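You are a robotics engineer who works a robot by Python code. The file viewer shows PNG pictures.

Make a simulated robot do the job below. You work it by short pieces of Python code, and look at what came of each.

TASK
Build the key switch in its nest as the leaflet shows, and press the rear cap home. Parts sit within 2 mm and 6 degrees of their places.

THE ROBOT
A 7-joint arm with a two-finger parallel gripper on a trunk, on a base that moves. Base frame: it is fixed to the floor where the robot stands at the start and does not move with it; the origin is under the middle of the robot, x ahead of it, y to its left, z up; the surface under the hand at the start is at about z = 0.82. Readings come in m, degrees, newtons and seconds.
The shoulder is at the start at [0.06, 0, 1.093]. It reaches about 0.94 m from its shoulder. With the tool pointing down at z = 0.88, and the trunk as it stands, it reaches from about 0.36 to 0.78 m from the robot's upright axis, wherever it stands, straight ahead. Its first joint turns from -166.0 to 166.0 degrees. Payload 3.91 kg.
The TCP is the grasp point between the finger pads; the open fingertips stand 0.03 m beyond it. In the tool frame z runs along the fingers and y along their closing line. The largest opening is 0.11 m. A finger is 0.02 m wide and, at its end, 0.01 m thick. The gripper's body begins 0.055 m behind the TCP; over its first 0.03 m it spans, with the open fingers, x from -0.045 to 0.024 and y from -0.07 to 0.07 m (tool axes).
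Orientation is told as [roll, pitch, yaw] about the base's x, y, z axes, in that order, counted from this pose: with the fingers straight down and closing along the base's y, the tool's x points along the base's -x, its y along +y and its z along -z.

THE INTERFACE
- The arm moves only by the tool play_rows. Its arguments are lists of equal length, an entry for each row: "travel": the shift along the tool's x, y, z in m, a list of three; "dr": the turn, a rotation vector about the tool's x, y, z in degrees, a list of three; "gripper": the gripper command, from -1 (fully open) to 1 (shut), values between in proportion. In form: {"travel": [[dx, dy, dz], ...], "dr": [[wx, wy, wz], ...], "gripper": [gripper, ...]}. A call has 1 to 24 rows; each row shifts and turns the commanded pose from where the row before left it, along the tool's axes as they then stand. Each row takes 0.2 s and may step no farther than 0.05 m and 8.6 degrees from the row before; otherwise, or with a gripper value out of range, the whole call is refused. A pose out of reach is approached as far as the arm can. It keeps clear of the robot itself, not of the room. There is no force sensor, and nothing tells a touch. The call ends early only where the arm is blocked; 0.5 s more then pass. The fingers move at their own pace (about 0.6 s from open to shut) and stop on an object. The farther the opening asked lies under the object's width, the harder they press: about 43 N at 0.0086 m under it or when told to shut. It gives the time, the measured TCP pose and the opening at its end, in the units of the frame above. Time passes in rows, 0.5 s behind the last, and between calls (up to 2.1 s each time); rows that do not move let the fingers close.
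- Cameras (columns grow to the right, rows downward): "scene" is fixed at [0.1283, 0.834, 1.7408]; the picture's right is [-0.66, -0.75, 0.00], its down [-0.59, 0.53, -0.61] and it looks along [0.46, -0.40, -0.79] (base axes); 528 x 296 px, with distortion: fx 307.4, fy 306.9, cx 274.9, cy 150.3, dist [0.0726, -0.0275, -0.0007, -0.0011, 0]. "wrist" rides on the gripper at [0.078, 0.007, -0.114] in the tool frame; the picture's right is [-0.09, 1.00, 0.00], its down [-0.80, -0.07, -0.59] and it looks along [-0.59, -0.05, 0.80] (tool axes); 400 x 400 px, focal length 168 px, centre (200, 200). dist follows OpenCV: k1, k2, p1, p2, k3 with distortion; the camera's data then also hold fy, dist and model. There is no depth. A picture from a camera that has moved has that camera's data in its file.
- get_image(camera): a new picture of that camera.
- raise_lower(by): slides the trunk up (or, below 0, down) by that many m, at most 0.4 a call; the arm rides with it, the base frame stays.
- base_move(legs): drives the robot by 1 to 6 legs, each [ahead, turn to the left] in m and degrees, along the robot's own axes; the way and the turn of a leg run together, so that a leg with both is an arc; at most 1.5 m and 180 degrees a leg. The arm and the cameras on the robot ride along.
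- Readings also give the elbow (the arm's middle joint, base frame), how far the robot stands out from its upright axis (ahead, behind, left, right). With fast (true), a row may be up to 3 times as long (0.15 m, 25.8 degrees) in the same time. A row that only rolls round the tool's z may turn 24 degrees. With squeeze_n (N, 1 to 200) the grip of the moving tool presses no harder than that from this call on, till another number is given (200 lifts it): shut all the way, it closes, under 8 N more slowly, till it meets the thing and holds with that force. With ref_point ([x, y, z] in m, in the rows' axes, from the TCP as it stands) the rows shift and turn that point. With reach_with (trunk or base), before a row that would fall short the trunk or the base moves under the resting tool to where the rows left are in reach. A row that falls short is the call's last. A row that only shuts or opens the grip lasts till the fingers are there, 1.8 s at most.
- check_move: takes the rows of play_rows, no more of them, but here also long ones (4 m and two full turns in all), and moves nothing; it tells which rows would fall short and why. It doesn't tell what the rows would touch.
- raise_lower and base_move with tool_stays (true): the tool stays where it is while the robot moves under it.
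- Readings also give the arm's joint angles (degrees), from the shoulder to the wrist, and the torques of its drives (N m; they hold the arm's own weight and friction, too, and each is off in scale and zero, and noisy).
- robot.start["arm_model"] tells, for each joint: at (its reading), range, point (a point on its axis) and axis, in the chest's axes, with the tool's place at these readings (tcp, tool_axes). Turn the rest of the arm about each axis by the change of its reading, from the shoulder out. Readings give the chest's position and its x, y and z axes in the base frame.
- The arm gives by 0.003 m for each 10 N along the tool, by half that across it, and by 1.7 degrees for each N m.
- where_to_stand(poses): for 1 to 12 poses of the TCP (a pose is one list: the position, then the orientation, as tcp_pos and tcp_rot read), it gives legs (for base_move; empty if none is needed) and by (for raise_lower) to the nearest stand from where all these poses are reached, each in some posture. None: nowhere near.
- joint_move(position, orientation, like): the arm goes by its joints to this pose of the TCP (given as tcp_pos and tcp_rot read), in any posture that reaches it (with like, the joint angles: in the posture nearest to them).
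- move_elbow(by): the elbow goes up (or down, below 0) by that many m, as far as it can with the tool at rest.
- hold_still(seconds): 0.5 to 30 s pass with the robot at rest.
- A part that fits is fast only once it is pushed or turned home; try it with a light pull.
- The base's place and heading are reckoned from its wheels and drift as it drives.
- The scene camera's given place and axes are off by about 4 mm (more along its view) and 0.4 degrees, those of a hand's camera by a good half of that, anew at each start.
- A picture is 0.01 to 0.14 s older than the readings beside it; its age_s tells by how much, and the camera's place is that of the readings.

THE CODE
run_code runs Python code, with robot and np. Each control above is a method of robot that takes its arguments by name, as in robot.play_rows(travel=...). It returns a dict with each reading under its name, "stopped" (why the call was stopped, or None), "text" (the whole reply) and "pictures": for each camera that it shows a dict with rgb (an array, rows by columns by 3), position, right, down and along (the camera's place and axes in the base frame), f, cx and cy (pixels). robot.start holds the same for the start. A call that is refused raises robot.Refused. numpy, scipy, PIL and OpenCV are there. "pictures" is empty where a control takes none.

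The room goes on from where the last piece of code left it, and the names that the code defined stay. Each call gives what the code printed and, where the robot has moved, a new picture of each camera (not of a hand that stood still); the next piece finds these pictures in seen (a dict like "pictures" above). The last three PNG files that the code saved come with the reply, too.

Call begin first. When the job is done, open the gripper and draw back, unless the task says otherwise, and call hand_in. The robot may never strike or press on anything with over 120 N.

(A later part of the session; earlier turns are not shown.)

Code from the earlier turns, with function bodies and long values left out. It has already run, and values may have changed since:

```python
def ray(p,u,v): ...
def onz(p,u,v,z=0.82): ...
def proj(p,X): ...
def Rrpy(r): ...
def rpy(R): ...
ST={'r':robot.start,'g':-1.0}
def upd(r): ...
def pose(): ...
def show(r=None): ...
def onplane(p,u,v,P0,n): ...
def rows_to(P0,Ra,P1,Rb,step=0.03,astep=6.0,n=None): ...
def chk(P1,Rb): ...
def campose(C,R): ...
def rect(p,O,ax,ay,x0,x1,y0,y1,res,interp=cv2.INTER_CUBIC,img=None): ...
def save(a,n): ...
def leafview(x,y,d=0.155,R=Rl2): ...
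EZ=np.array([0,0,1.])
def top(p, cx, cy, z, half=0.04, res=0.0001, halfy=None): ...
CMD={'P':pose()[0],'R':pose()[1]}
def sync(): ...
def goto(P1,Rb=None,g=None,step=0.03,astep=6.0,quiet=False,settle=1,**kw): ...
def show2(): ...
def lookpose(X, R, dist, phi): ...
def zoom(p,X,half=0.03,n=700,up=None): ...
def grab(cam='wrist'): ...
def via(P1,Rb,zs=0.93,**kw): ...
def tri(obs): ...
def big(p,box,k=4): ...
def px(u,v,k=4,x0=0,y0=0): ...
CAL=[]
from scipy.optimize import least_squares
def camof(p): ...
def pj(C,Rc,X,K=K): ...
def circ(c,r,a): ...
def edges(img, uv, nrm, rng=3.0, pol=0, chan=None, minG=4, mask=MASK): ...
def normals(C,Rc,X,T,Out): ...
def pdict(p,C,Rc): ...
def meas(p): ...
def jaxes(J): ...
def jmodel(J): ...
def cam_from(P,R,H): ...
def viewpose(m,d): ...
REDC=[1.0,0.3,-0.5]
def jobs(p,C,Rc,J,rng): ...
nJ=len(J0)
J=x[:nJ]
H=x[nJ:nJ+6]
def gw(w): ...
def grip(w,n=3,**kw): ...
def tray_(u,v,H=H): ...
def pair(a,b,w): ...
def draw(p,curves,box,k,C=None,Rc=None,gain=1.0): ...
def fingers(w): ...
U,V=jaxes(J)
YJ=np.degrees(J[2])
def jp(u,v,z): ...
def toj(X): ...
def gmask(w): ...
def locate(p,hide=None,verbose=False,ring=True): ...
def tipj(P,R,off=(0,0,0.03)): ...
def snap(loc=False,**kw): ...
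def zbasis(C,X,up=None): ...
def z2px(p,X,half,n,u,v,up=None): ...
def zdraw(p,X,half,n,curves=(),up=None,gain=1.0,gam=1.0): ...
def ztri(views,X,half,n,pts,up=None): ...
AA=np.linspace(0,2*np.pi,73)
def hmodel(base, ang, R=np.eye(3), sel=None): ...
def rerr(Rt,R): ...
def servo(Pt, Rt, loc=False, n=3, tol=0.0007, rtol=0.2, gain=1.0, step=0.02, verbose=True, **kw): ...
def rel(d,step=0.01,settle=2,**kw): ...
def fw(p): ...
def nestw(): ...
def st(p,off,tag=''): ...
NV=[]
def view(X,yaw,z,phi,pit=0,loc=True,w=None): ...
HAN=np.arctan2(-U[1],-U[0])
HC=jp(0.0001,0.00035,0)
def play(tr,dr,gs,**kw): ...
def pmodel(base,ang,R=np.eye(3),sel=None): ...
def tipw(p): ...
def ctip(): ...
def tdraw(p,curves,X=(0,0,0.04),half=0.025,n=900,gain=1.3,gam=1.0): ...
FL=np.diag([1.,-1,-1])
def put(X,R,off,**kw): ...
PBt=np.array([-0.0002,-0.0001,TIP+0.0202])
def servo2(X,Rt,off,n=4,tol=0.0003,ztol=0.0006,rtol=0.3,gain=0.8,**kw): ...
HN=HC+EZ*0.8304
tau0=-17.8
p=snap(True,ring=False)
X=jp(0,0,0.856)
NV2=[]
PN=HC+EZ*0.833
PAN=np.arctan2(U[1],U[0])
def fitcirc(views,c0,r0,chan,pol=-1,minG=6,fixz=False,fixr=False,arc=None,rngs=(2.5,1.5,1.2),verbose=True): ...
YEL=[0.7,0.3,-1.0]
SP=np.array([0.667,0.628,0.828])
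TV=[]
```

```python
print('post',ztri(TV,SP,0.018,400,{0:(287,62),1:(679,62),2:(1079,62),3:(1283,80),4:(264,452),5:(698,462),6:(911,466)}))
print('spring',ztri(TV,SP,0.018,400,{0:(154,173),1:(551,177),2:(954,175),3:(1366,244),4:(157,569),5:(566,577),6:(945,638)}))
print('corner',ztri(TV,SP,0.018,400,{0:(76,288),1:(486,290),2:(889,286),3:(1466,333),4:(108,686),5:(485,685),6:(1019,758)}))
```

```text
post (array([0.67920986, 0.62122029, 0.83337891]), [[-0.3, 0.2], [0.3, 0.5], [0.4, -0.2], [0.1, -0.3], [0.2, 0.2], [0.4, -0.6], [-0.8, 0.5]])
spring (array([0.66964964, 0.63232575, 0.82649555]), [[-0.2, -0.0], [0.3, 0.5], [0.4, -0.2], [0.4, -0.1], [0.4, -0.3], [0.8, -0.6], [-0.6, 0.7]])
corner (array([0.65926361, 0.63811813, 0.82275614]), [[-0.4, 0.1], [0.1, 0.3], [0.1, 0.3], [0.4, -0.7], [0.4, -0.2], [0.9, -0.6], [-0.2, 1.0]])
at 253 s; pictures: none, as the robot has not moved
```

```python
for p in CAL:
    if 'c' not in p: locate(p); p['c']=pdict(p,*p['cam'])
save(np.hstack([top(p['c'],0.68,0.60,0.823,0.035,0.0001,0.05)[:700,:1000] for p in (TV[2],)]),'a.png')
def jprims(J):
    X,T,Out=jmodel(J); grp=np.array(['ring']*72+['label']*76+['screw']*28+['screw2']*28); return X,T,Out,grp
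T0=np.array([0.6777,0.5985,np.radians(7.6),0.0425,0.015,0.8228, 0.6792,0.6212,0.8334,0.006, 0.6862,0.5755,0.836,0.012])
def tprims(Tp):
    th=Tp[2]; U_=np.array([-np.sin(th),np.cos(th),0]);V_=np.array([np.cos(th),np.sin(th),0]); O=np.array([Tp[0],Tp[1],Tp[5]]); X=[];T=[];Out=[];g=[]
    for sg in (-1,1):
        us=np.linspace(-Tp[3]+0.003,Tp[3]-0.003,24); X.append(O+us[:,None]*U_+sg*Tp[4]*V_); T.append(np.tile(U_,(24,1))); Out.append(np.tile(sg*V_,(24,1))); g+=['tray']*24
        vs=np.linspace(-Tp[4]+0.003,Tp[4]-0.003,12); X.append(O+vs[:,None]*V_+sg*Tp[3]*U_); T.append(np.tile(V_,(12,1))); Out.append(np.tile(sg*U_,(12,1))); g+=['tray']*12
    for c,r_,n,nm in ((Tp[6:9],Tp[9],24,'post'),(Tp[10:13],Tp[13],48,'disc')):
        a=np.linspace(0,2*np.pi,n,endpoint=False); X.append(circ(c,r_,a)); T.append(circ([0,0,0],1,a+np.pi/2)); Out.append(circ([0,0,0],1,a)); g+=[nm]*n
    return np.vstack(X),np.vstack(T),np.vstack(Out),np.array(g)
X,T,Out,g=tprims(T0)
save(np.hstack([zdraw(p,[0.678,0.6,0.825],0.055,800,[(X[g==k],(255,0,0)) for k in ('tray','post','disc')]) for p in (TV[2],TV[0])]),'b.png')
```

```text
at 253 s; pictures: a.png, b.png
```

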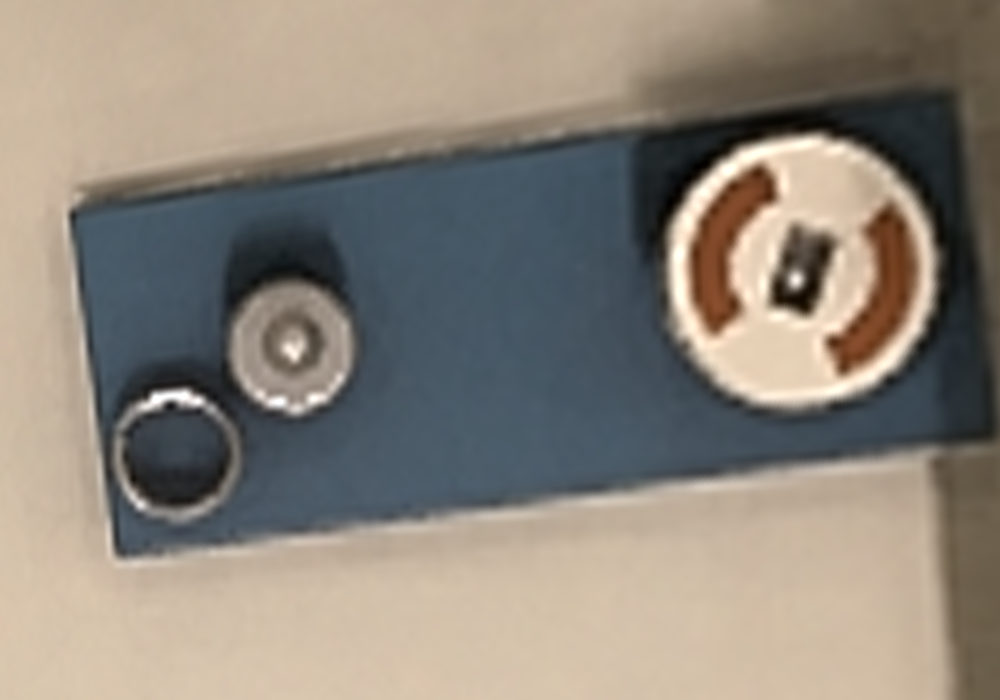

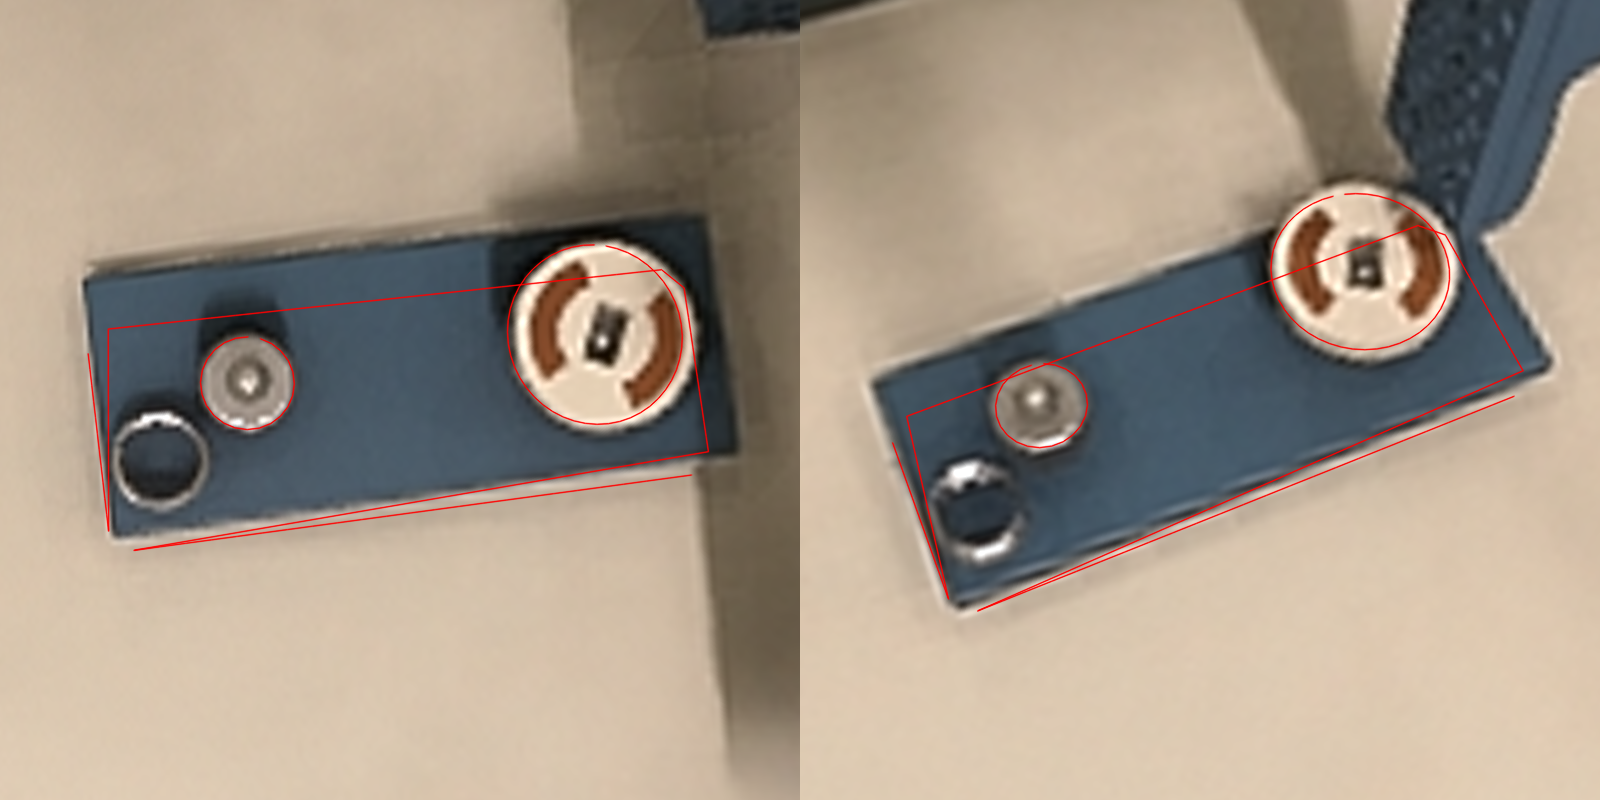

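```python
T0=np.array([0.6827,0.5963,np.radians(7.6),0.045,0.0175,0.8228, 0.6792,0.6212,0.8334,0.006, 0.6862,0.5745,0.836,0.0125, 0.8200])
CHR=[1.0,0.0,-1.0]
def allprims(J,Tp):
    a=jprims(J); b=tprims(Tp); return [np.concatenate([u,v]) for u,v in zip(a,b)]
def adj(X,Out,g,low,Tp):
    X=X.copy(); X[low,2]=Tp[14]; return X
def findobs(p,C,Rc,J,Tp,rng,use,mk):
    X,T,Out,g=allprims(J,Tp); side=((C-X)*Out).sum(1)
    low=(g=='tray')&(side>0); X=adj(X,Out,g,low,Tp)
    uv,n=normals(C,Rc,X,T,Out)
    q,ok,b=edges(p['rgb'],uv,n,rng,pol=-1,chan=REDC,minG=10,mask=mk)
    t=g=='tray'
    q2,ok2,b2=edges(p['rgb'],uv[t],n[t],rng,pol=1,chan=CHR,minG=8,mask=mk); q[t]=q2; ok[t]=ok2
    dep=(X-C)@Rc[:,2]; ok&=(dep>0.03)&np.isin(g,use)
    ok&=~(np.isin(g,['disc','post'])&(side>0.02))
    return q,n,ok,low
VS=CAL+NV+NV2+TV; M=[meas(p) for p in VS]
USE=[['ring','label','screw','screw2','tray','post','disc']]*len(CAL)+[['label','screw','screw2','tray','post','disc']]*(len(VS)-len(CAL))
nT=len(T0); n0=nJ+nT+6
x=np.concatenate([J,T0,H,np.zeros(6*len(VS))])
for i,p in enumerate(VS): x[n0+6*i:n0+6*i+3]=p['vis'][0]-M[i][0]
from scipy.sparse import lil_matrix
for it,rng in enumerate([2.5,1.8,1.3,1.2]):
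    obs=[findobs(p,*cam_from(*viewpose(M[i],x[n0+6*i:n0+6*i+6]),x[n0-6:n0]),x[:nJ],x[nJ:nJ+nT],rng,USE[i],gmask(p['w'])) for i,p in enumerate(VS)]
    def res(x,parts=False):
        Tp=x[nJ:nJ+nT]; X,T,Out,g=allprims(x[:nJ],Tp); Hh=x[n0-6:n0]; out=[]
        for i,(q,n,ok,low) in enumerate(obs):
            C,Rc=cam_from(*viewpose(M[i],x[n0+6*i:n0+6*i+6]),Hh)
            e=((pj(C,Rc,adj(X,Out,g,low,Tp)[ok])-q[ok])*n[ok]).sum(1)/0.3
            out.append(e if parts else np.sign(e)*np.sqrt(np.log1p(e*e)))
        if parts: return out
        d=x[n0:].reshape(-1,6)
        out+=[(d[:,:3]/0.0006).ravel(),(d[:,3:]/np.radians(0.07)).ravel(),Hh[:2]/0.0025,[(Hh[2]-H[2])/1e-5],Hh[3:]/np.radians(0.3),(x[:nJ]-J)/0.01,(Tp-T0)/0.01]
        return np.concatenate(out)
    so=least_squares(res,x,x_scale=1e-3,max_nfev=8); x=so.x
    print(it,[int(o[2].sum()) for o in obs],[round(float(np.median(np.abs(e))*0.3),2) for e in res(x,True)])
J2=x[:nJ]; T2=x[nJ:nJ+nT]; H2=x[n0-6:n0]; sd=np.sqrt(np.diag(np.linalg.inv(so.jac.T@so.jac)))
print('dJ mm',((J2-J)*1000).round(2),np.degrees(J2[2]),np.degrees(sd[2])); print('T',T2.round(5),np.degrees(T2[2])); print('H',(H2[:3]*1000).round(2),np.degrees(H2[3:]).round(3),(sd[n0-6:n0-3]*1000).round(2))
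d=x[n0:].reshape(-1,6); print(d[:,:3].std(0)*1000,np.degrees(d[:,3:].std(0)))
```

```text
0 [169, 224, 239, 213, 98, 181, 222, 213, 142, 248, 259, 147, 183, 234, 183, 100, 143, 102, 168, 35, 166, 101, 139, 96, 162, 204, 159, 171, 102, 175] [0.1, 0.11, 0.07, 0.09, 0.07, 0.1, 0.07, 0.08, 0.1, 0.09, 0.13, 0.07, 0.13, 0.11, 0.11, 0.09, 0.12, 0.14, 0.07, 0.09, 0.08, 0.16, 0.11, 0.1, 0.08, 0.08, 0.07, 0.1, 0.12, 0.08]
1 [176, 221, 247, 216, 109, 179, 232, 213, 146, 248, 259, 154, 188, 231, 185, 108, 147, 100, 174, 40, 174, 97, 141, 94, 162, 205, 165, 176, 105, 173] [0.1, 0.11, 0.08, 0.1, 0.08, 0.1, 0.08, 0.08, 0.1, 0.09, 0.13, 0.07, 0.15, 0.1, 0.11, 0.09, 0.12, 0.14, 0.08, 0.14, 0.08, 0.14, 0.12, 0.1, 0.08, 0.08, 0.07, 0.12, 0.1, 0.08]
2 [175, 222, 246, 218, 109, 181, 233, 210, 144, 247, 260, 154, 188, 234, 184, 108, 144, 103, 175, 41, 174, 101, 141, 94, 163, 205, 165, 178, 105, 165] [0.11, 0.11, 0.07, 0.1, 0.08, 0.1, 0.07, 0.08, 0.1, 0.09, 0.13, 0.07, 0.15, 0.1, 0.11, 0.09, 0.12, 0.14, 0.08, 0.15, 0.08, 0.15, 0.13, 0.09, 0.08, 0.08, 0.08, 0.13, 0.1, 0.08]
3 [175, 222, 246, 218, 109, 182, 233, 210, 143, 247, 259, 154, 188, 236, 185, 108, 146, 104, 175, 41, 175, 102, 141, 94, 163, 205, 165, 177, 105, 165] [0.1, 0.1, 0.07, 0.1, 0.08, 0.1, 0.07, 0.08, 0.1, 0.09, 0.12, 0.07, 0.15, 0.11, 0.11, 0.09, 0.12, 0.14, 0.08, 0.15, 0.08, 0.15, 0.12, 0.09, 0.08, 0.08, 0.08, 0.12, 0.1, 0.07]
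dJ mm [ 0.06  0.1  -2.26 -0.45  0.03  0.15  0.38  0.14  0.16 -0.52 -0.15 -1.81
 -0.07  0.16  0.26] 7.4944124589491565 0.07952845324984897
T [0.68331 0.5963  0.13252 0.04467 0.01771 0.82257 0.67997 0.62102 0.83326
 0.00609 0.68622 0.57447 0.83792 0.01228 0.82035] 7.593053884113864
H [-0.69 -1.31 -1.87] [-0.153  0.008  0.249] [0.18 0.17 0.01]
[0.49012819 0.38435237 0.43012019] [0.02100548 0.03231815 0.03886514]
at 253 s; pictures: none, as the robot has not moved
```

```python
J=J2.copy(); H=H2.copy(); TP=T2.copy(); U,V=jaxes(J); NEST=np.array([J[0],J[1],0.]); YJ=np.degrees(J[2]); TC=cam_from(np.zeros(3),np.eye(3),H); TIP=0.031
USENOW=['label','screw','screw2','tray','post','disc']
def locate(p,hide=None,verbose=False,ring=False,use=None):
    m=meas(p); d=np.zeros(6); mk=gmask(p['w'])
    if hide is not None: mk=mk|hide
    X,T,Out,g=allprims(J,TP)
    for rng in (2.5,1.6,1.2):
        q,n,ok,low=findobs(p,*cam_from(*viewpose(m,d),H),J,TP,rng,use or USENOW,mk); Xo=adj(X,Out,g,low,TP)[ok]
        def res(d,raw=False):
            C,Rc=cam_from(*viewpose(m,d),H); e=((pj(C,Rc,Xo)-q[ok])*n[ok]).sum(1)/0.3
            if raw: return e*0.3
            return np.concatenate([np.sign(e)*np.sqrt(2*(np.sqrt(1+e*e)-1)) if rng>2 else np.sign(e)*np.sqrt(np.log1p(e*e)),d[:3]/0.0006,d[3:]/np.radians(0.05)])
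        so=least_squares(res,d,x_scale=1e-3); d=so.x
    P,R=viewpose(m,d); p['vis']=(P,R); p['cam']=cam_from(P,R,H); p['c']=pdict(p,*p['cam'])
    sd=np.sqrt(np.diag(np.linalg.inv(so.jac.T@so.jac))); p['sd']=sd
    if verbose: print('n',ok.sum(),'med',np.median(np.abs(res(d,True))).round(2),'d',(d[:3]*1000).round(2),'sd',(sd[:3]*1000).round(2))
    return P,R
for p in NV+NV2+TV: locate(p)
PT=fitcirc(NV2,HC+EZ*0.847,0.0077,YEL)
for p in NV2: fitcirc([p],HC+EZ*0.8475,0.0077,YEL,fixz=True)
print('spring',ztri(TV,SP,0.018,400,{0:(154,173),1:(551,177),2:(954,175),3:(1366,244),4:(157,569),5:(566,577),6:(945,638)}))
GR=[.33,.34,.33]
s1=fitcirc([TV[1],TV[2]],[0.6698,0.6323,0.827],0.0062,REDC,fixz=True)
SB=np.array([s1[0],s1[1],0.8226])
def smodel(base,R=np.eye(3),h=0.0045):
    return [(np.array(base)+circ([0,0,z],r_,AA)@R.T,c) for z,r_,c in ((0,0.0061,(255,0,255)),(h,0.0061,(255,255,0)),(h,0.005,(0,255,0)))]
save(np.vstack([np.hstack([zdraw(p,SB+[0,0,0.002],0.012,400,smodel(SB)*k,gain=1.3) for p in (TV[2],TV[3],TV[5],TV[6])]) for k in (0,1)]),'a.png')
```

```text
circle [0.56564 0.50512 0.84602 0.00786] jig [1.7000e-01 1.2500e+00 8.4602e+02] n [64, 60, 58, 64] med 0.13
circle [0.56571 0.50512 0.8475  0.00783] jig [1.500e-01 1.320e+00 8.475e+02] n [64] med 0.11
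circle [0.56518 0.50525 0.8475  0.00783] jig [3.600e-01 8.100e-01 8.475e+02] n [60] med 0.11
circle [0.56501 0.50516 0.8475  0.0078 ] jig [2.800e-01 6.300e-01 8.475e+02] n [60] med 0.2
circle [0.5656  0.50509 0.8475  0.00777] jig [1.400e-01 1.210e+00 8.475e+02] n [64] med 0.06
spring (array([0.66964668, 0.63232618, 0.82650683]), [[-0.2, -0.0], [0.3, 0.5], [0.4, -0.2], [0.4, -0.1], [0.4, -0.3], [0.8, -0.6], [-0.6, 0.8]])
circle [0.67002 0.63214 0.827   0.00638] jig [112.48 121.3  827.  ] n [64, 64] med 0.09
at 253 s; pictures: a.png
```

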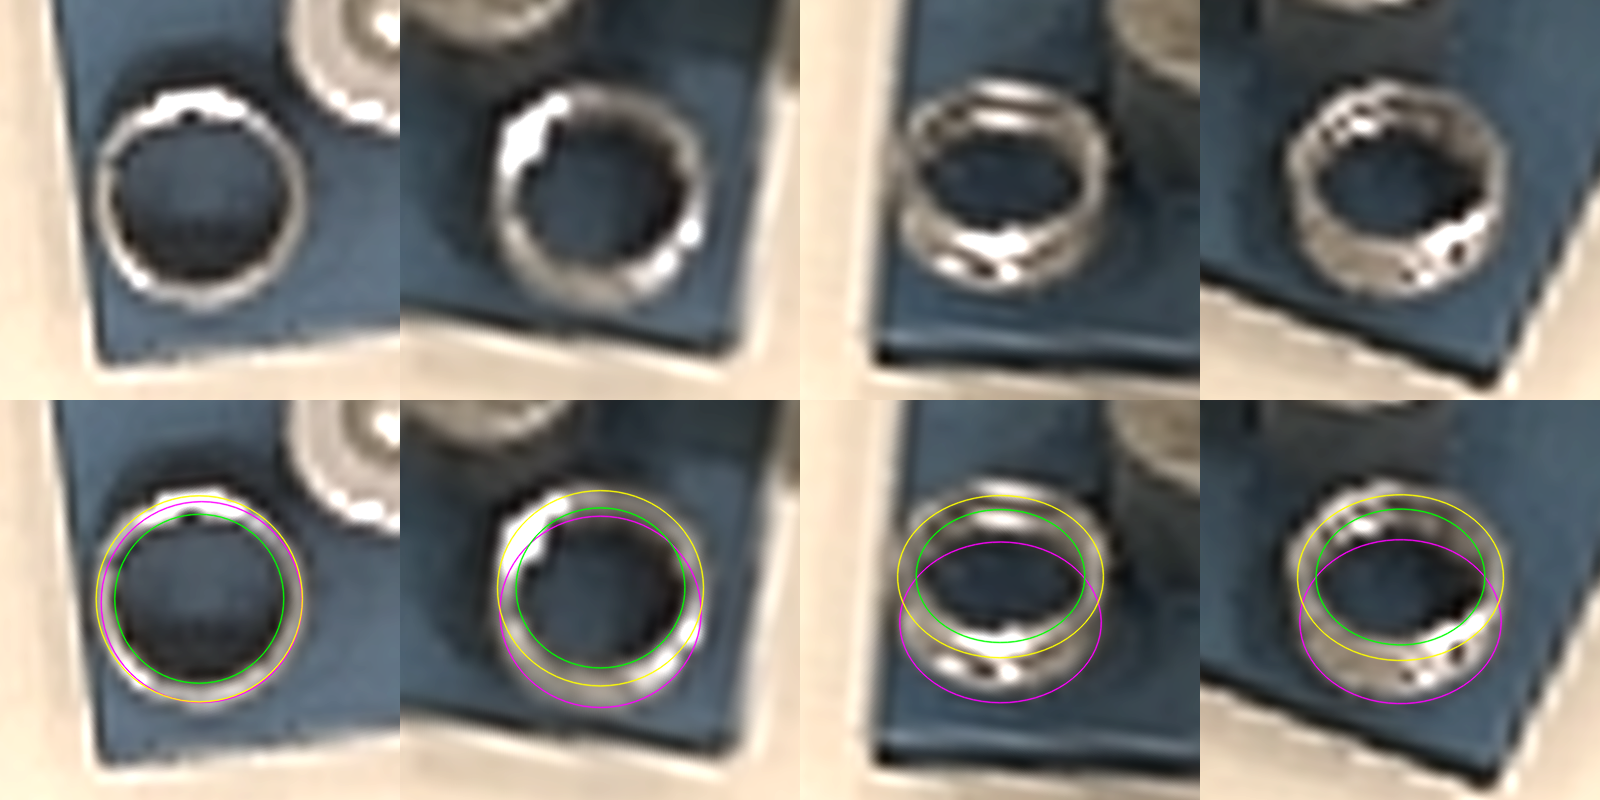

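```python
SB=np.array([0.67002,0.63214,0.8233]); TIPv=np.array([0,0,TIP])
ys=np.degrees(np.arctan2(TP[7]-SB[1],TP[6]-SB[0])); print(ys)
Rs=Rrpy([0,0,ys])
goto(CMD['P']+[0,0,0.015],quiet=True,settle=0)
put([SB[0],SB[1],0.86],Rs,TIPv,g=gw(0.022),quiet=True,squeeze_n=200)
put([SB[0],SB[1],0.842],Rs,TIPv,quiet=True,step=0.01,settle=2)
p=servo2([SB[0],SB[1],0.838],Rs,TIPv,n=3,tol=0.0004,verbose=True)
save(zdraw(p,SB+[0,0,0.004],0.025,900,smodel(SB,h=0.005)+fw(p),gain=1.3,up=EZ),'a.png')
```

```text
-48.167302227765234
n 105 med 0.11 d [-0.22 -0.18  0.21] sd [0.09 0.1  0.12]
  pt [110.59 120.69 841.97] e [ 1.89  0.61 -3.97] deg [0.1  0.27 0.29] w 0.0218 tau [-0.18, -23.13, 1.34, -6.74, -0.02, -0.17]
n 104 med 0.1 d [-0.06 -0.56 -0.47] sd [0.09 0.1  0.12]
  pt [112.59 120.84 838.46] e [-0.11  0.47 -0.46] deg [0.07 0.36 0.32] w 0.0218 tau [-0.08, -23.24, 1.68, -6.63, -0.02, -0.03]
n 105 med 0.1 d [ 1.28  0.2  -0.24] sd [0.09 0.1  0.12]
  pt [113.12 121.24 836.84] e [-0.64  0.07  1.16] deg [-0.14 -0.05  0.28] w 0.0218 tau [0.2, -24.02, 1.82, -6.49, 0.09, -0.03]
n 106 med 0.11 d [-0.47 -0.81  0.07] sd [0.09 0.1  0.12]
  pt [113.41 121.27 838.32] e [-0.93  0.04 -0.32] deg [-0.15 -0.03  0.28] w 0.0218 tau [0.51, -23.72, 2.1, -6.45, -0.01, -0.1]
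at 258 s; pictures: scene, wrist, a.png
```

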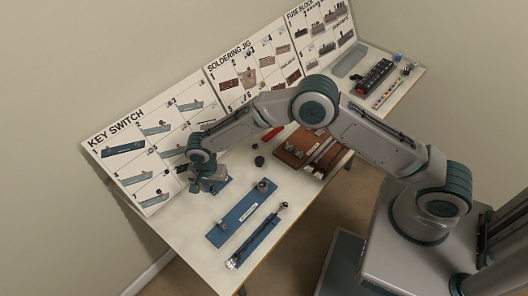

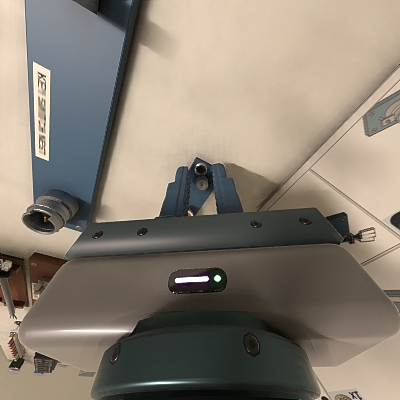

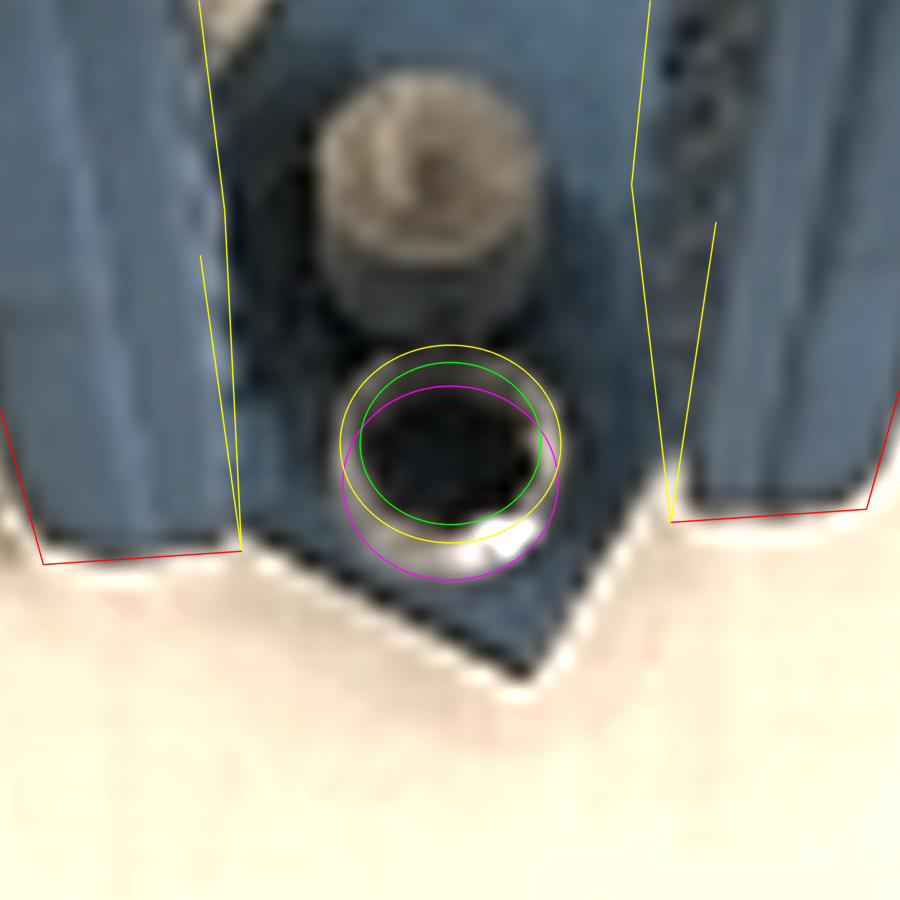

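```python
def creep(X,off,zs,gain=0.6,tmax=None,**kw):
    p=snap(True,**kw); tau0=ST['r']['joint torques'][1]
    for z in zs:
        P,R=p['vis']; e=np.array([X[0],X[1],z])-(P+R@off)
        rel([e[0]*gain,e[1]*gain,e[2]],step=0.004); p=snap(True,**kw); P,R=p['vis']; e=np.array([X[0],X[1],z])-(P+R@off)
        print('  z',round((P+R@off)[2]*1000,2),'e uv',(np.array([e@U,e@V])*1000).round(2),'rpy',rpy(R).round(2),'w',p['w'],'tau',ST['r']['joint torques'][:6])
        if tmax and ST['r']['joint torques'][1]-tau0>tmax: print('touch'); break
    return p
p=creep(SB,TIPv,[0.833,0.829,0.8268,0.8253],tmax=2.0)
P,R=p['vis']; print('in tool',R.T@(SB-P)*1000)
save(zdraw(p,SB+[0,0,0.004],0.025,900,smodel(SB,h=0.005)+fw(p),gain=1.3,up=EZ),'a.png')
```

```text
z 833.02 e uv [-0.45  0.74] rpy [ 3.000e-02  1.600e-01 -4.847e+01] w 0.0218 tau [0.15, -23.29, 2.01, -6.67, -0.01, -0.11]
  z 829.04 e uv [ 0.43 -1.14] rpy [  0.11   0.15 -48.43] w 0.0218 tau [0.09, -23.5, 1.75, -6.78, 0.01, -0.08]
  z 826.17 e uv [-0.42 -0.16] rpy [  0.09   0.09 -48.45] w 0.0218 tau [0.1, -23.72, 2.05, -6.77, 0.06, -0.02]
  z 826.04 e uv [ 0.84 -0.  ] rpy [  0.13   0.12 -48.44] w 0.0218 tau [0.08, -23.17, 1.92, -6.85, -0.02, -0.17]
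in tool [ 0.6931179   0.46313029 33.7395689 ]
at 262 s; pictures: scene, wrist, a.png
```

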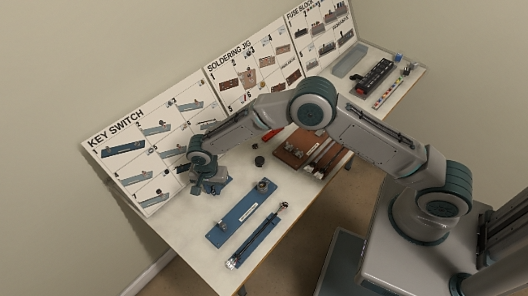

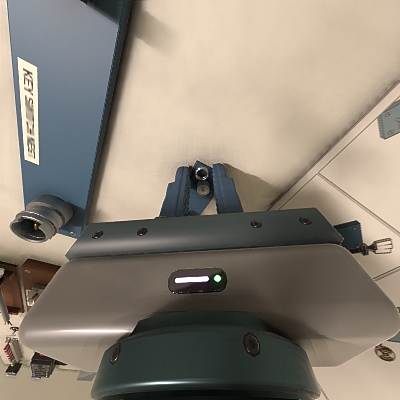

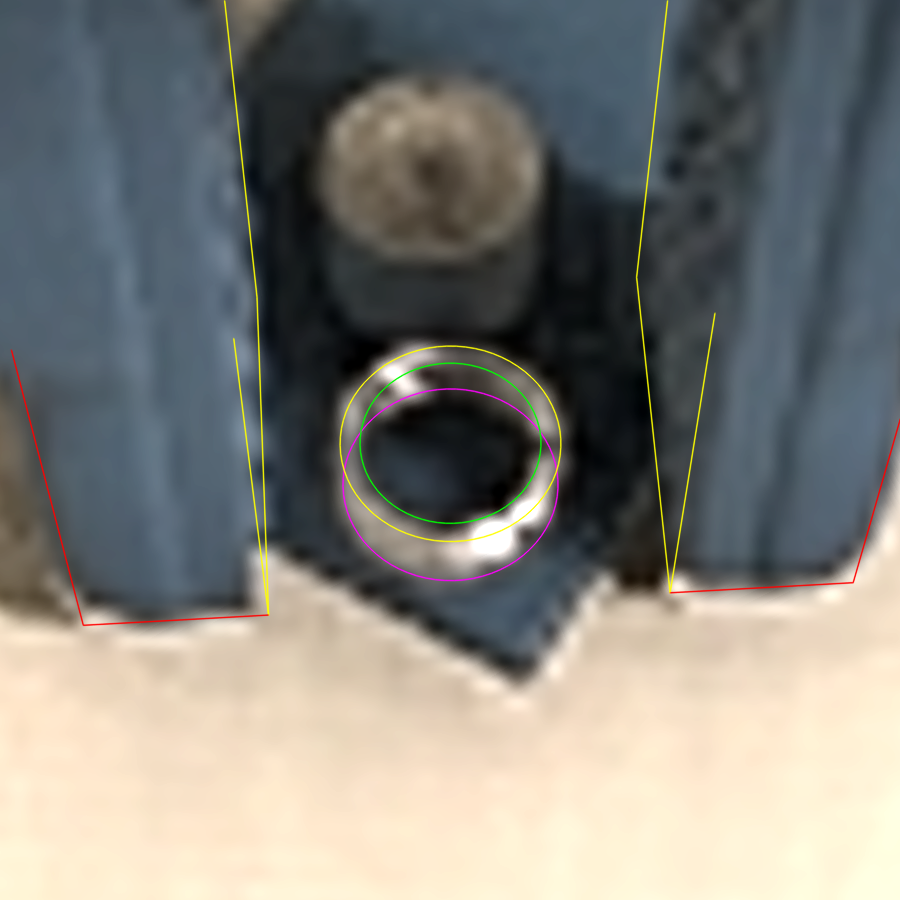

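```python
p=creep(SB,TIPv,[0.8250],gain=0.4,tmax=2.0)
P,R=p['vis']; print('in tool',R.T@(SB-P)*1000)
if (P+R@TIPv)[2]>0.8256:
    p=creep(SB,TIPv,[0.8251],gain=0.3,tmax=2.0)
grip(0.016,n=2,squeeze_n=7); grip(0.0,n=6); p=snap(True); P,R=p['vis']; SBt=R.T@(SB-P); print('w',p['w'],'in tool',SBt*1000); sg=p
rel([0,0,0.004],step=0.002); rel([0,0,0.02],step=0.01); p=snap(True); print(p['w'])
SBt[1]=0
save(np.hstack([tdraw(q,smodel(SBt,FL,0.005)+fingers(q['w']),X=(0,0,0.032),half=0.018,n=800) for q in (sg,p)]),'b.png')
```

```text
z 824.68 e uv [ 0.65 -0.09] rpy [  0.11   0.15 -48.46] w 0.0218 tau [0.3, -24.07, 2.08, -6.4, -0.02, -0.06]
in tool [ 0.58290701  0.28686217 32.3803609 ]
w 0.0118 in tool [9.09221031e-02 2.43770187e-02 3.20498763e+01]
0.0118
at 268 s; pictures: scene, wrist, b.png
```

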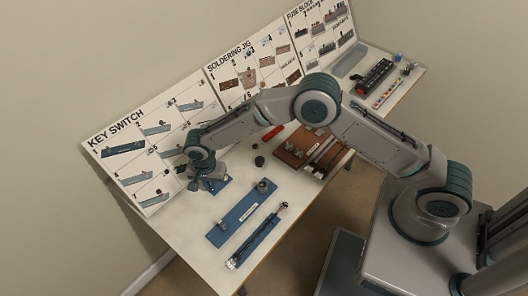

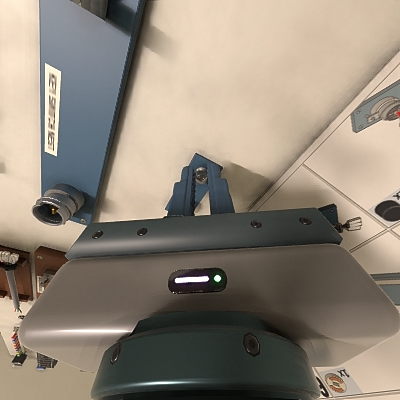

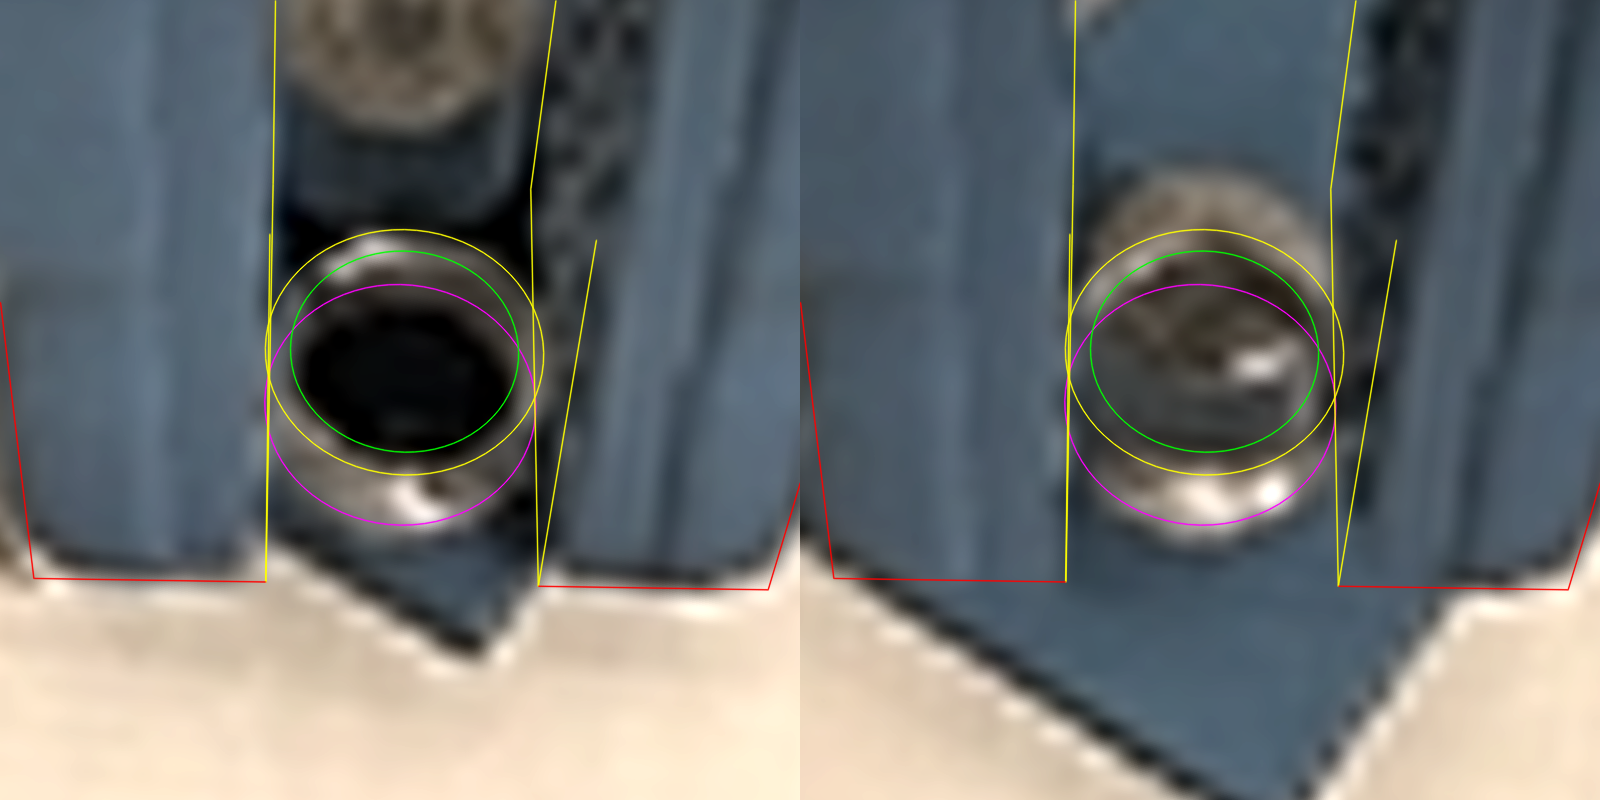

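```python
SBt=np.array([0.00055,0,0.0323]); PC=jp(0.00015,0.0012,0)
Rq=Rrpy([0,0,YJ-90])
rel([0,0,0.04],step=0.015,settle=0)
put(PC+EZ*0.89,Rq,SBt,quiet=True,step=0.02)
put(PC+EZ*0.876,Rq,SBt,quiet=True,step=0.007,settle=2)
p=servo2(PC+EZ*0.872,Rq,SBt,n=3,tol=0.0005,verbose=True)
p=creep(PC,SBt,[0.869,0.8665,0.865],tmax=1.5)
P,R=p['vis']
PN=PC+EZ*0.8315; PAN=np.arctan2(U[1],U[0])
save(zdraw(p,jp(0,0,0.86),0.025,1000,hmodel(HN,HAN,sel=[0,1])+pmodel(PN,PAN,sel=[1,3])+smodel(P+R@SBt,R@FL,0.005),gain=1.5,up=EZ),'a.png')
```

```text
n 156 med 0.09 d [ 1.14 -0.02  0.26] sd [0.1  0.1  0.13]
  pt [ 4.8000e-01 -6.1000e-01  8.7537e+02] e [-0.33  1.81 -3.37] deg [0.02 0.08 0.34] w 0.0118 tau [0.36, -18.04, 0.52, -5.2, 0.03, -0.04]
n 154 med 0.1 d [0.7  0.94 0.34] sd [0.1  0.09 0.13]
  pt [-3.0000e-01  1.5900e+00  8.7339e+02] e [ 0.45 -0.39 -1.39] deg [0.01 0.09 0.33] w 0.0118 tau [0.31, -18.13, 0.39, -5.13, -0.05, -0.19]
n 155 med 0.09 d [0.41 0.06 0.21] sd [0.1  0.1  0.13]
  pt [6.1000e-01 9.0000e-01 8.7235e+02] e [-0.46  0.3  -0.35] deg [ 0.06  0.08 -0.18] w 0.0118 tau [0.52, -17.66, 0.56, -4.96, 0.02, -0.11]
n 155 med 0.1 d [0.41 0.04 0.16] sd [0.1  0.1  0.13]
  pt [5.800e-01 9.900e-01 8.723e+02] e [-0.43  0.21 -0.3 ] deg [ 0.05  0.08 -0.16] w 0.0118 tau [0.44, -17.79, 0.59, -5.09, 0.0, -0.11]
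  z 868.21 e uv [ 0.47 -0.72] rpy [ 9.000e-02 -6.000e-02 -8.232e+01] w 0.0118 tau [-0.13, -18.26, 0.67, -5.65, 0.02, 0.0]
  z 866.95 e uv [-0.37  0.86] rpy [ 9.000e-02 -6.000e-02 -8.234e+01] w 0.0118 tau [0.46, -18.05, 0.67, -5.11, 0.02, 0.01]
  z 864.32 e uv [ 0.45 -0.07] rpy [  0.1   -0.09 -82.34] w 0.0118 tau [0.4, -18.11, 0.36, -4.89, -0.04, -0.12]
at 277 s; pictures: scene, wrist, a.png
```

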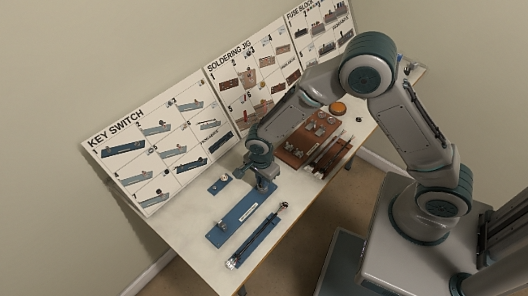

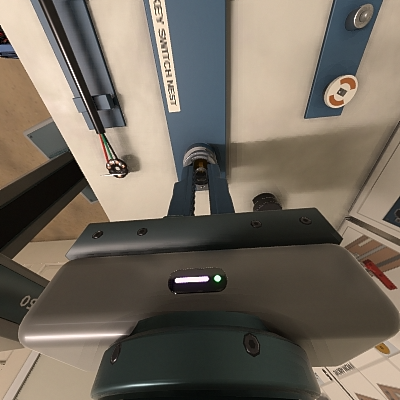

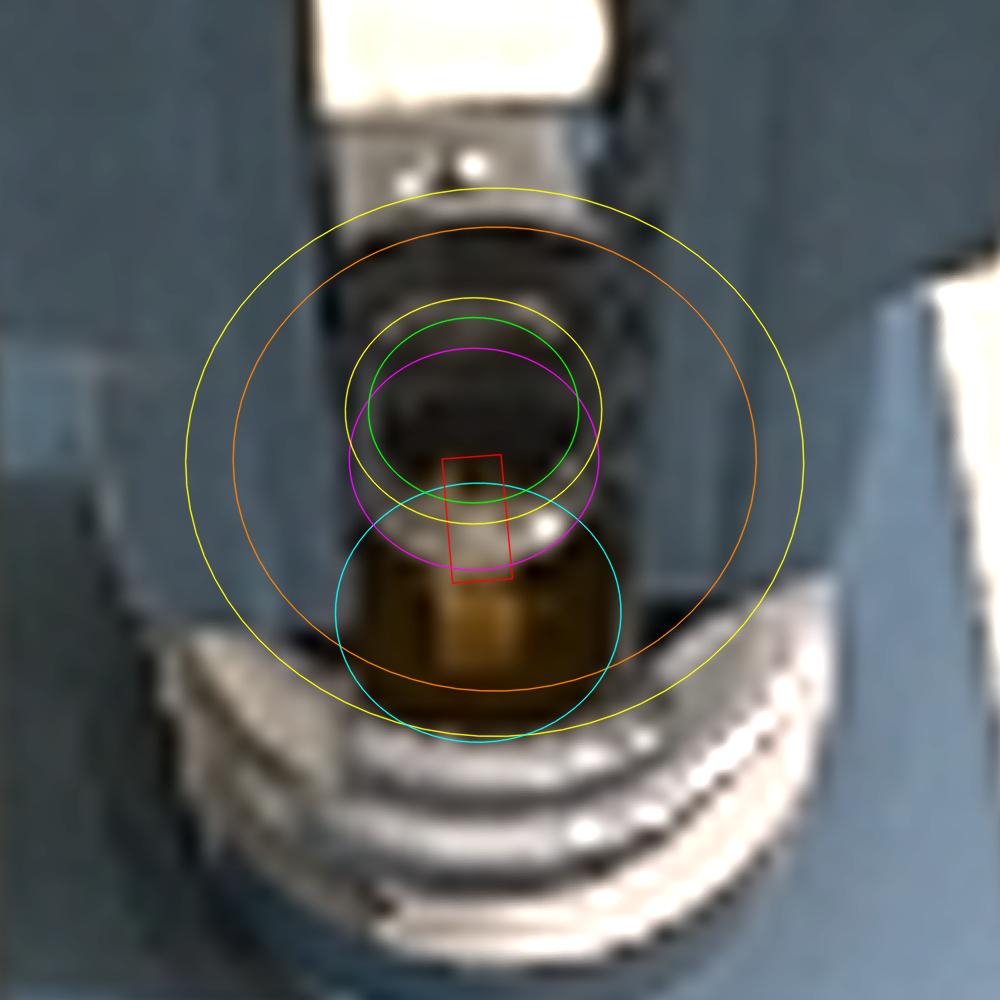

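```python
for i in range(6):
    rel([0,0,0],settle=3); p=snap(True); P,R=p['vis']; e=PC+EZ*0.8642-(P+R@SBt); eu,ev=e@U,e@V
    print((np.array([eu,ev,e[2]])*1000).round(2),ST['r']['joint torques'])
    if abs(eu)<0.0003 and abs(ev)<0.0005: break
    rel(0.6*np.array([e[0],e[1],e[2]*0.5]))
```

```text
[ 0.4  -0.04 -0.27] [0.2, -17.79, 0.59, -5.04, -0.06, -0.07, -0.02]
[0.86 0.81 0.23] [0.48, -17.67, 0.59, -5.1, -0.01, -0.13, 0.0]
[-0.1  -0.18  0.34] [0.5, -17.95, 0.62, -5.08, -0.01, -0.08, -0.03]
at 281 s; pictures: scene, wrist
```

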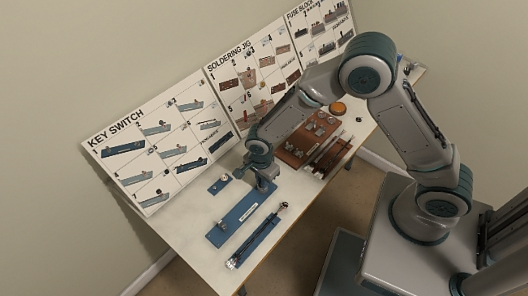

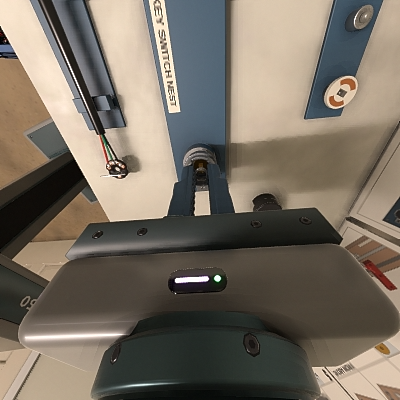

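```python
grip(0.018,n=4); p=snap(True); st(p,SBt)
rel([0,0,0.03],step=0.015)
X=jp(0,0,0.854); NV3=[]
for yaw,z,phi in [(YJ-90,0.90,0),(YJ-90,0.90,22),(YJ,0.90,22),(YJ,0.90,0)]:
    NV3.append(view(X,yaw,z,phi,w=0.09))
save(np.vstack([np.hstack([zdraw(p,X,0.018,400,(pmodel(PN,PAN,sel=[1,3])+smodel(PC+EZ*0.8475,h=0.005)[1:])*k,gain=1.5) for p in NV3]) for k in (0,1)]),'a.png')
```

```text
pt [3.3000e-01 1.3600e+00 8.6383e+02] cmd [4.000e-01 3.300e+00 8.649e+02] rpy [  0.1   -0.1  -82.33] w 0.0178 tau [0.46, -17.88, 0.69, -4.89, -0.04, -0.12, -0.03]
at 290 s; pictures: scene, wrist, a.png
```

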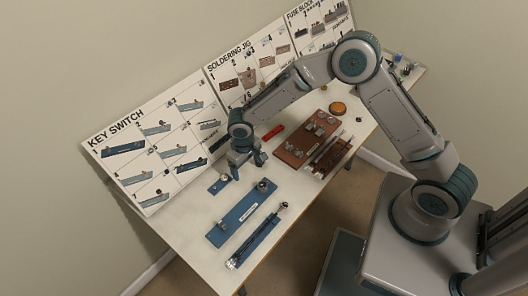

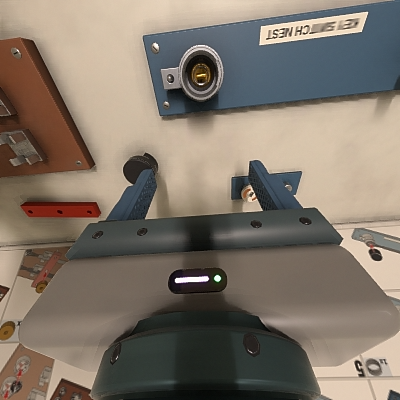

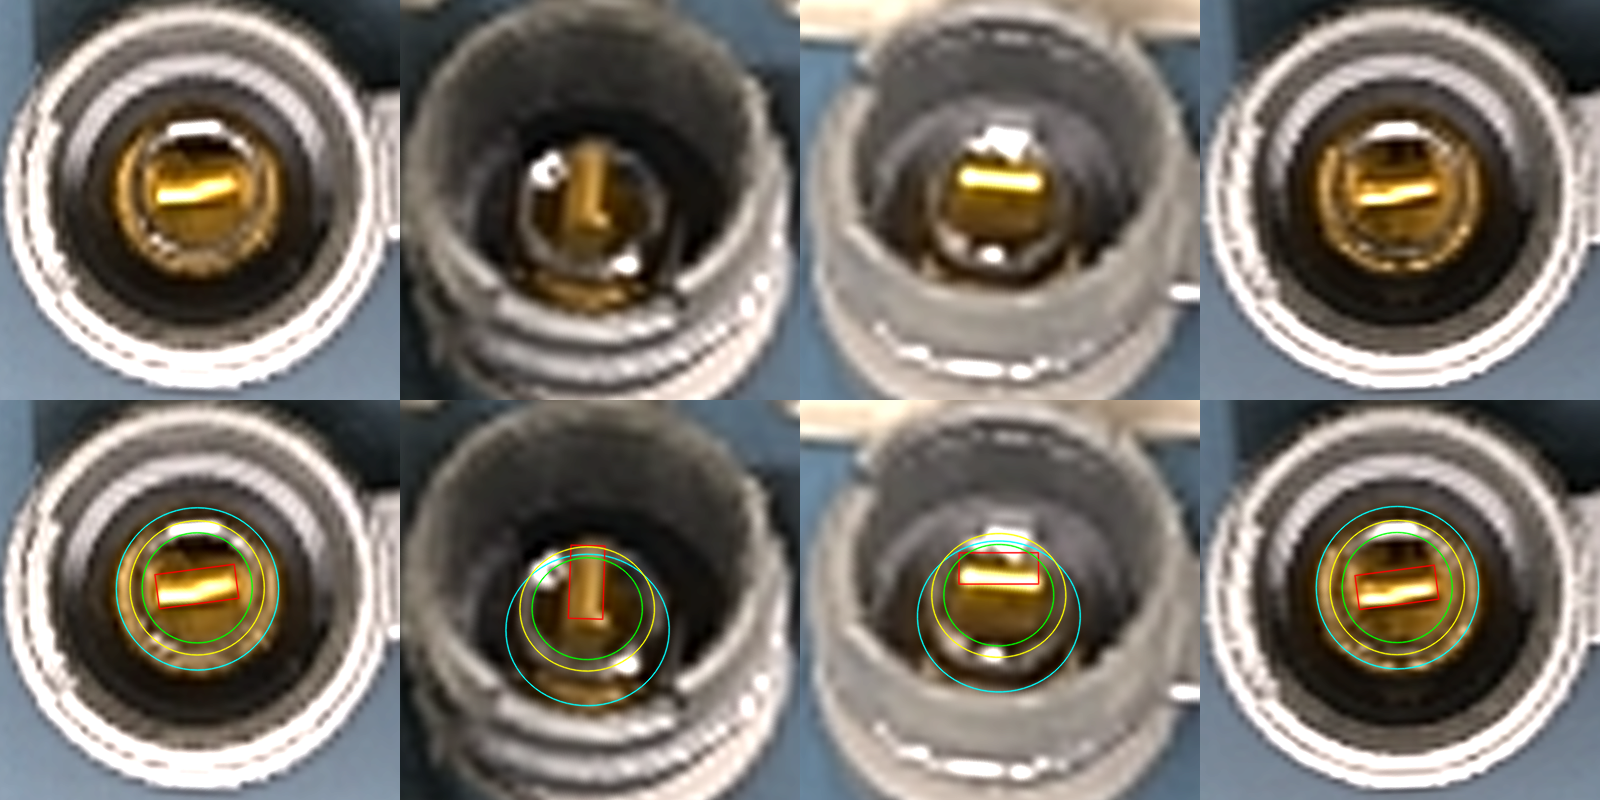

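```python
arc=np.radians(YJ+90)+np.linspace(np.radians(45),np.radians(315),56)
for p in (NV3[0],NV3[3],NV2[0],NV2[3],NV[0],NV[2]):
    fitcirc([p],HC+EZ*0.8649,0.0128,GR,pol=1,fixz=True,arc=arc,rngs=(1.5,1.0))
print('all'); fitcirc(NV3,HC+EZ*0.8649,0.0128,GR,pol=1,arc=arc,rngs=(1.5,1.0))
fitcirc(NV3[1:3],HC+EZ*0.8649,0.015,REDC,pol=-1,arc=arc,rngs=(1.5,1.0),fixz=True)
def harm(p,c,z,r0,r1,chan,k=2):
    im=top(p['c'],c[0],c[1],z,0.015,0.0001).astype('f4')[:300,:300]; g=im@np.array(chan,'f4')
    vv,uu=np.mgrid[0:300,0:300]; x_=(150-vv)*1e-4; y_=(150-uu)*1e-4; rr=np.hypot(x_,y_); m=(rr>r0)&(rr<r1)
    zc=((g[m]-g[m].mean())*np.exp(1j*k*np.arctan2(y_[m],x_[m]))).sum()
    return np.degrees(np.angle(zc))/k
DC=TP[10:13].copy()
for p in (TV[1],TV[2],TV[3],CAL[3],CAL[9],CAL[10],NV[4],NV2[0],NV3[0]):
    print(round(harm(p,DC,0.838,0.0065,0.0095,[0,-0.5,-0.5])+90-180,1),round(harm(p,DC,0.838,0.0,0.0052,[-.3,-.3,-.3]),1),end=' | ')
print()
for p in (NV3[0],NV3[3],NV2[0],NV2[3]): print('tang',round(harm(p,PC,0.857,0.001,0.0042,[.3,.5,.2])%180,1),end=' ')
def dmodel(base,ang,R=np.eye(3),h=0.004):
    a=np.array([np.cos(ang),np.sin(ang),0]); b=np.array([-a[1],a[0],0])
    out=[(circ([0,0,0],0.0121,AA),(255,0,255)),(circ([0,0,h],0.0121,AA),(0,255,255)),(np.array([a*u+b*v+EZ*h for u,v in ((.004,.0022),(-.004,.0022),(-.004,-.0022),(.004,-.0022),(.004,.0022))]),(255,0,0))]
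    for s_ in (0,np.pi):
        t=ang+np.pi/2+s_+np.radians(np.linspace(-50,50,20)); c=np.vstack([circ([0,0,h],0.0063,t),circ([0,0,h],0.0097,t[::-1])]); out.append((np.vstack([c,c[:1]]),(0,255,0)))
    return [(np.array(base)+c@R.T,col) for c,col in out]
DB=np.array([DC[0],DC[1],0.834]); DA=np.radians(-17)
save(np.vstack([np.hstack([zdraw(p,DB+[0,0,0.003],0.016,400,dmodel(DB,DA)*k) for p in (TV[2],CAL[3],TV[5],TV[6])]) for k in (0,1)]),'a.png')
```

```text
circle [0.56469 0.50455 0.8649  0.01309] jig [-2.800e-01  2.300e-01  8.649e+02] n [43] med 0.19
circle [0.5652  0.50488 0.8649  0.01377] jig [-2.000e-02  7.800e-01  8.649e+02] n [56] med 0.05
circle [0.56489 0.5045  0.8649  0.01307] jig [-3.500e-01  4.300e-01  8.649e+02] n [38] med 0.17
circle [0.56536 0.50491 0.8649  0.01375] jig [-1.000e-02  9.500e-01  8.649e+02] n [56] med 0.06
circle [0.56536 0.50487 0.8649  0.01373] jig [-5.000e-02  9.400e-01  8.649e+02] n [56] med 0.06
circle [0.56535 0.50481 0.8649  0.01372] jig [-1.100e-01  9.200e-01  8.649e+02] n [56] med 0.06
all
circle [0.56457 0.50457 0.86513 0.01309] jig [-2.4000e-01  1.1000e-01  8.6513e+02] n [44, 35, 51, 32] med 0.27
circle [0.56525 0.50485 0.8649  0.01518] jig [-6.000e-02  8.300e-01  8.649e+02] n [49, 35] med 0.12
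-17.7 -15.5 | -16.7 -17.8 | -17.6 -14.4 | -17.1 -17.5 | -18.7 -17.0 | -17.4 -21.4 | -17.7 -19.7 | -90.0 0.0 | -90.0 0.0 | 
tang 97.5 tang 94.1 tang 93.9 tang 93.0
at 290 s; pictures: a.png
```

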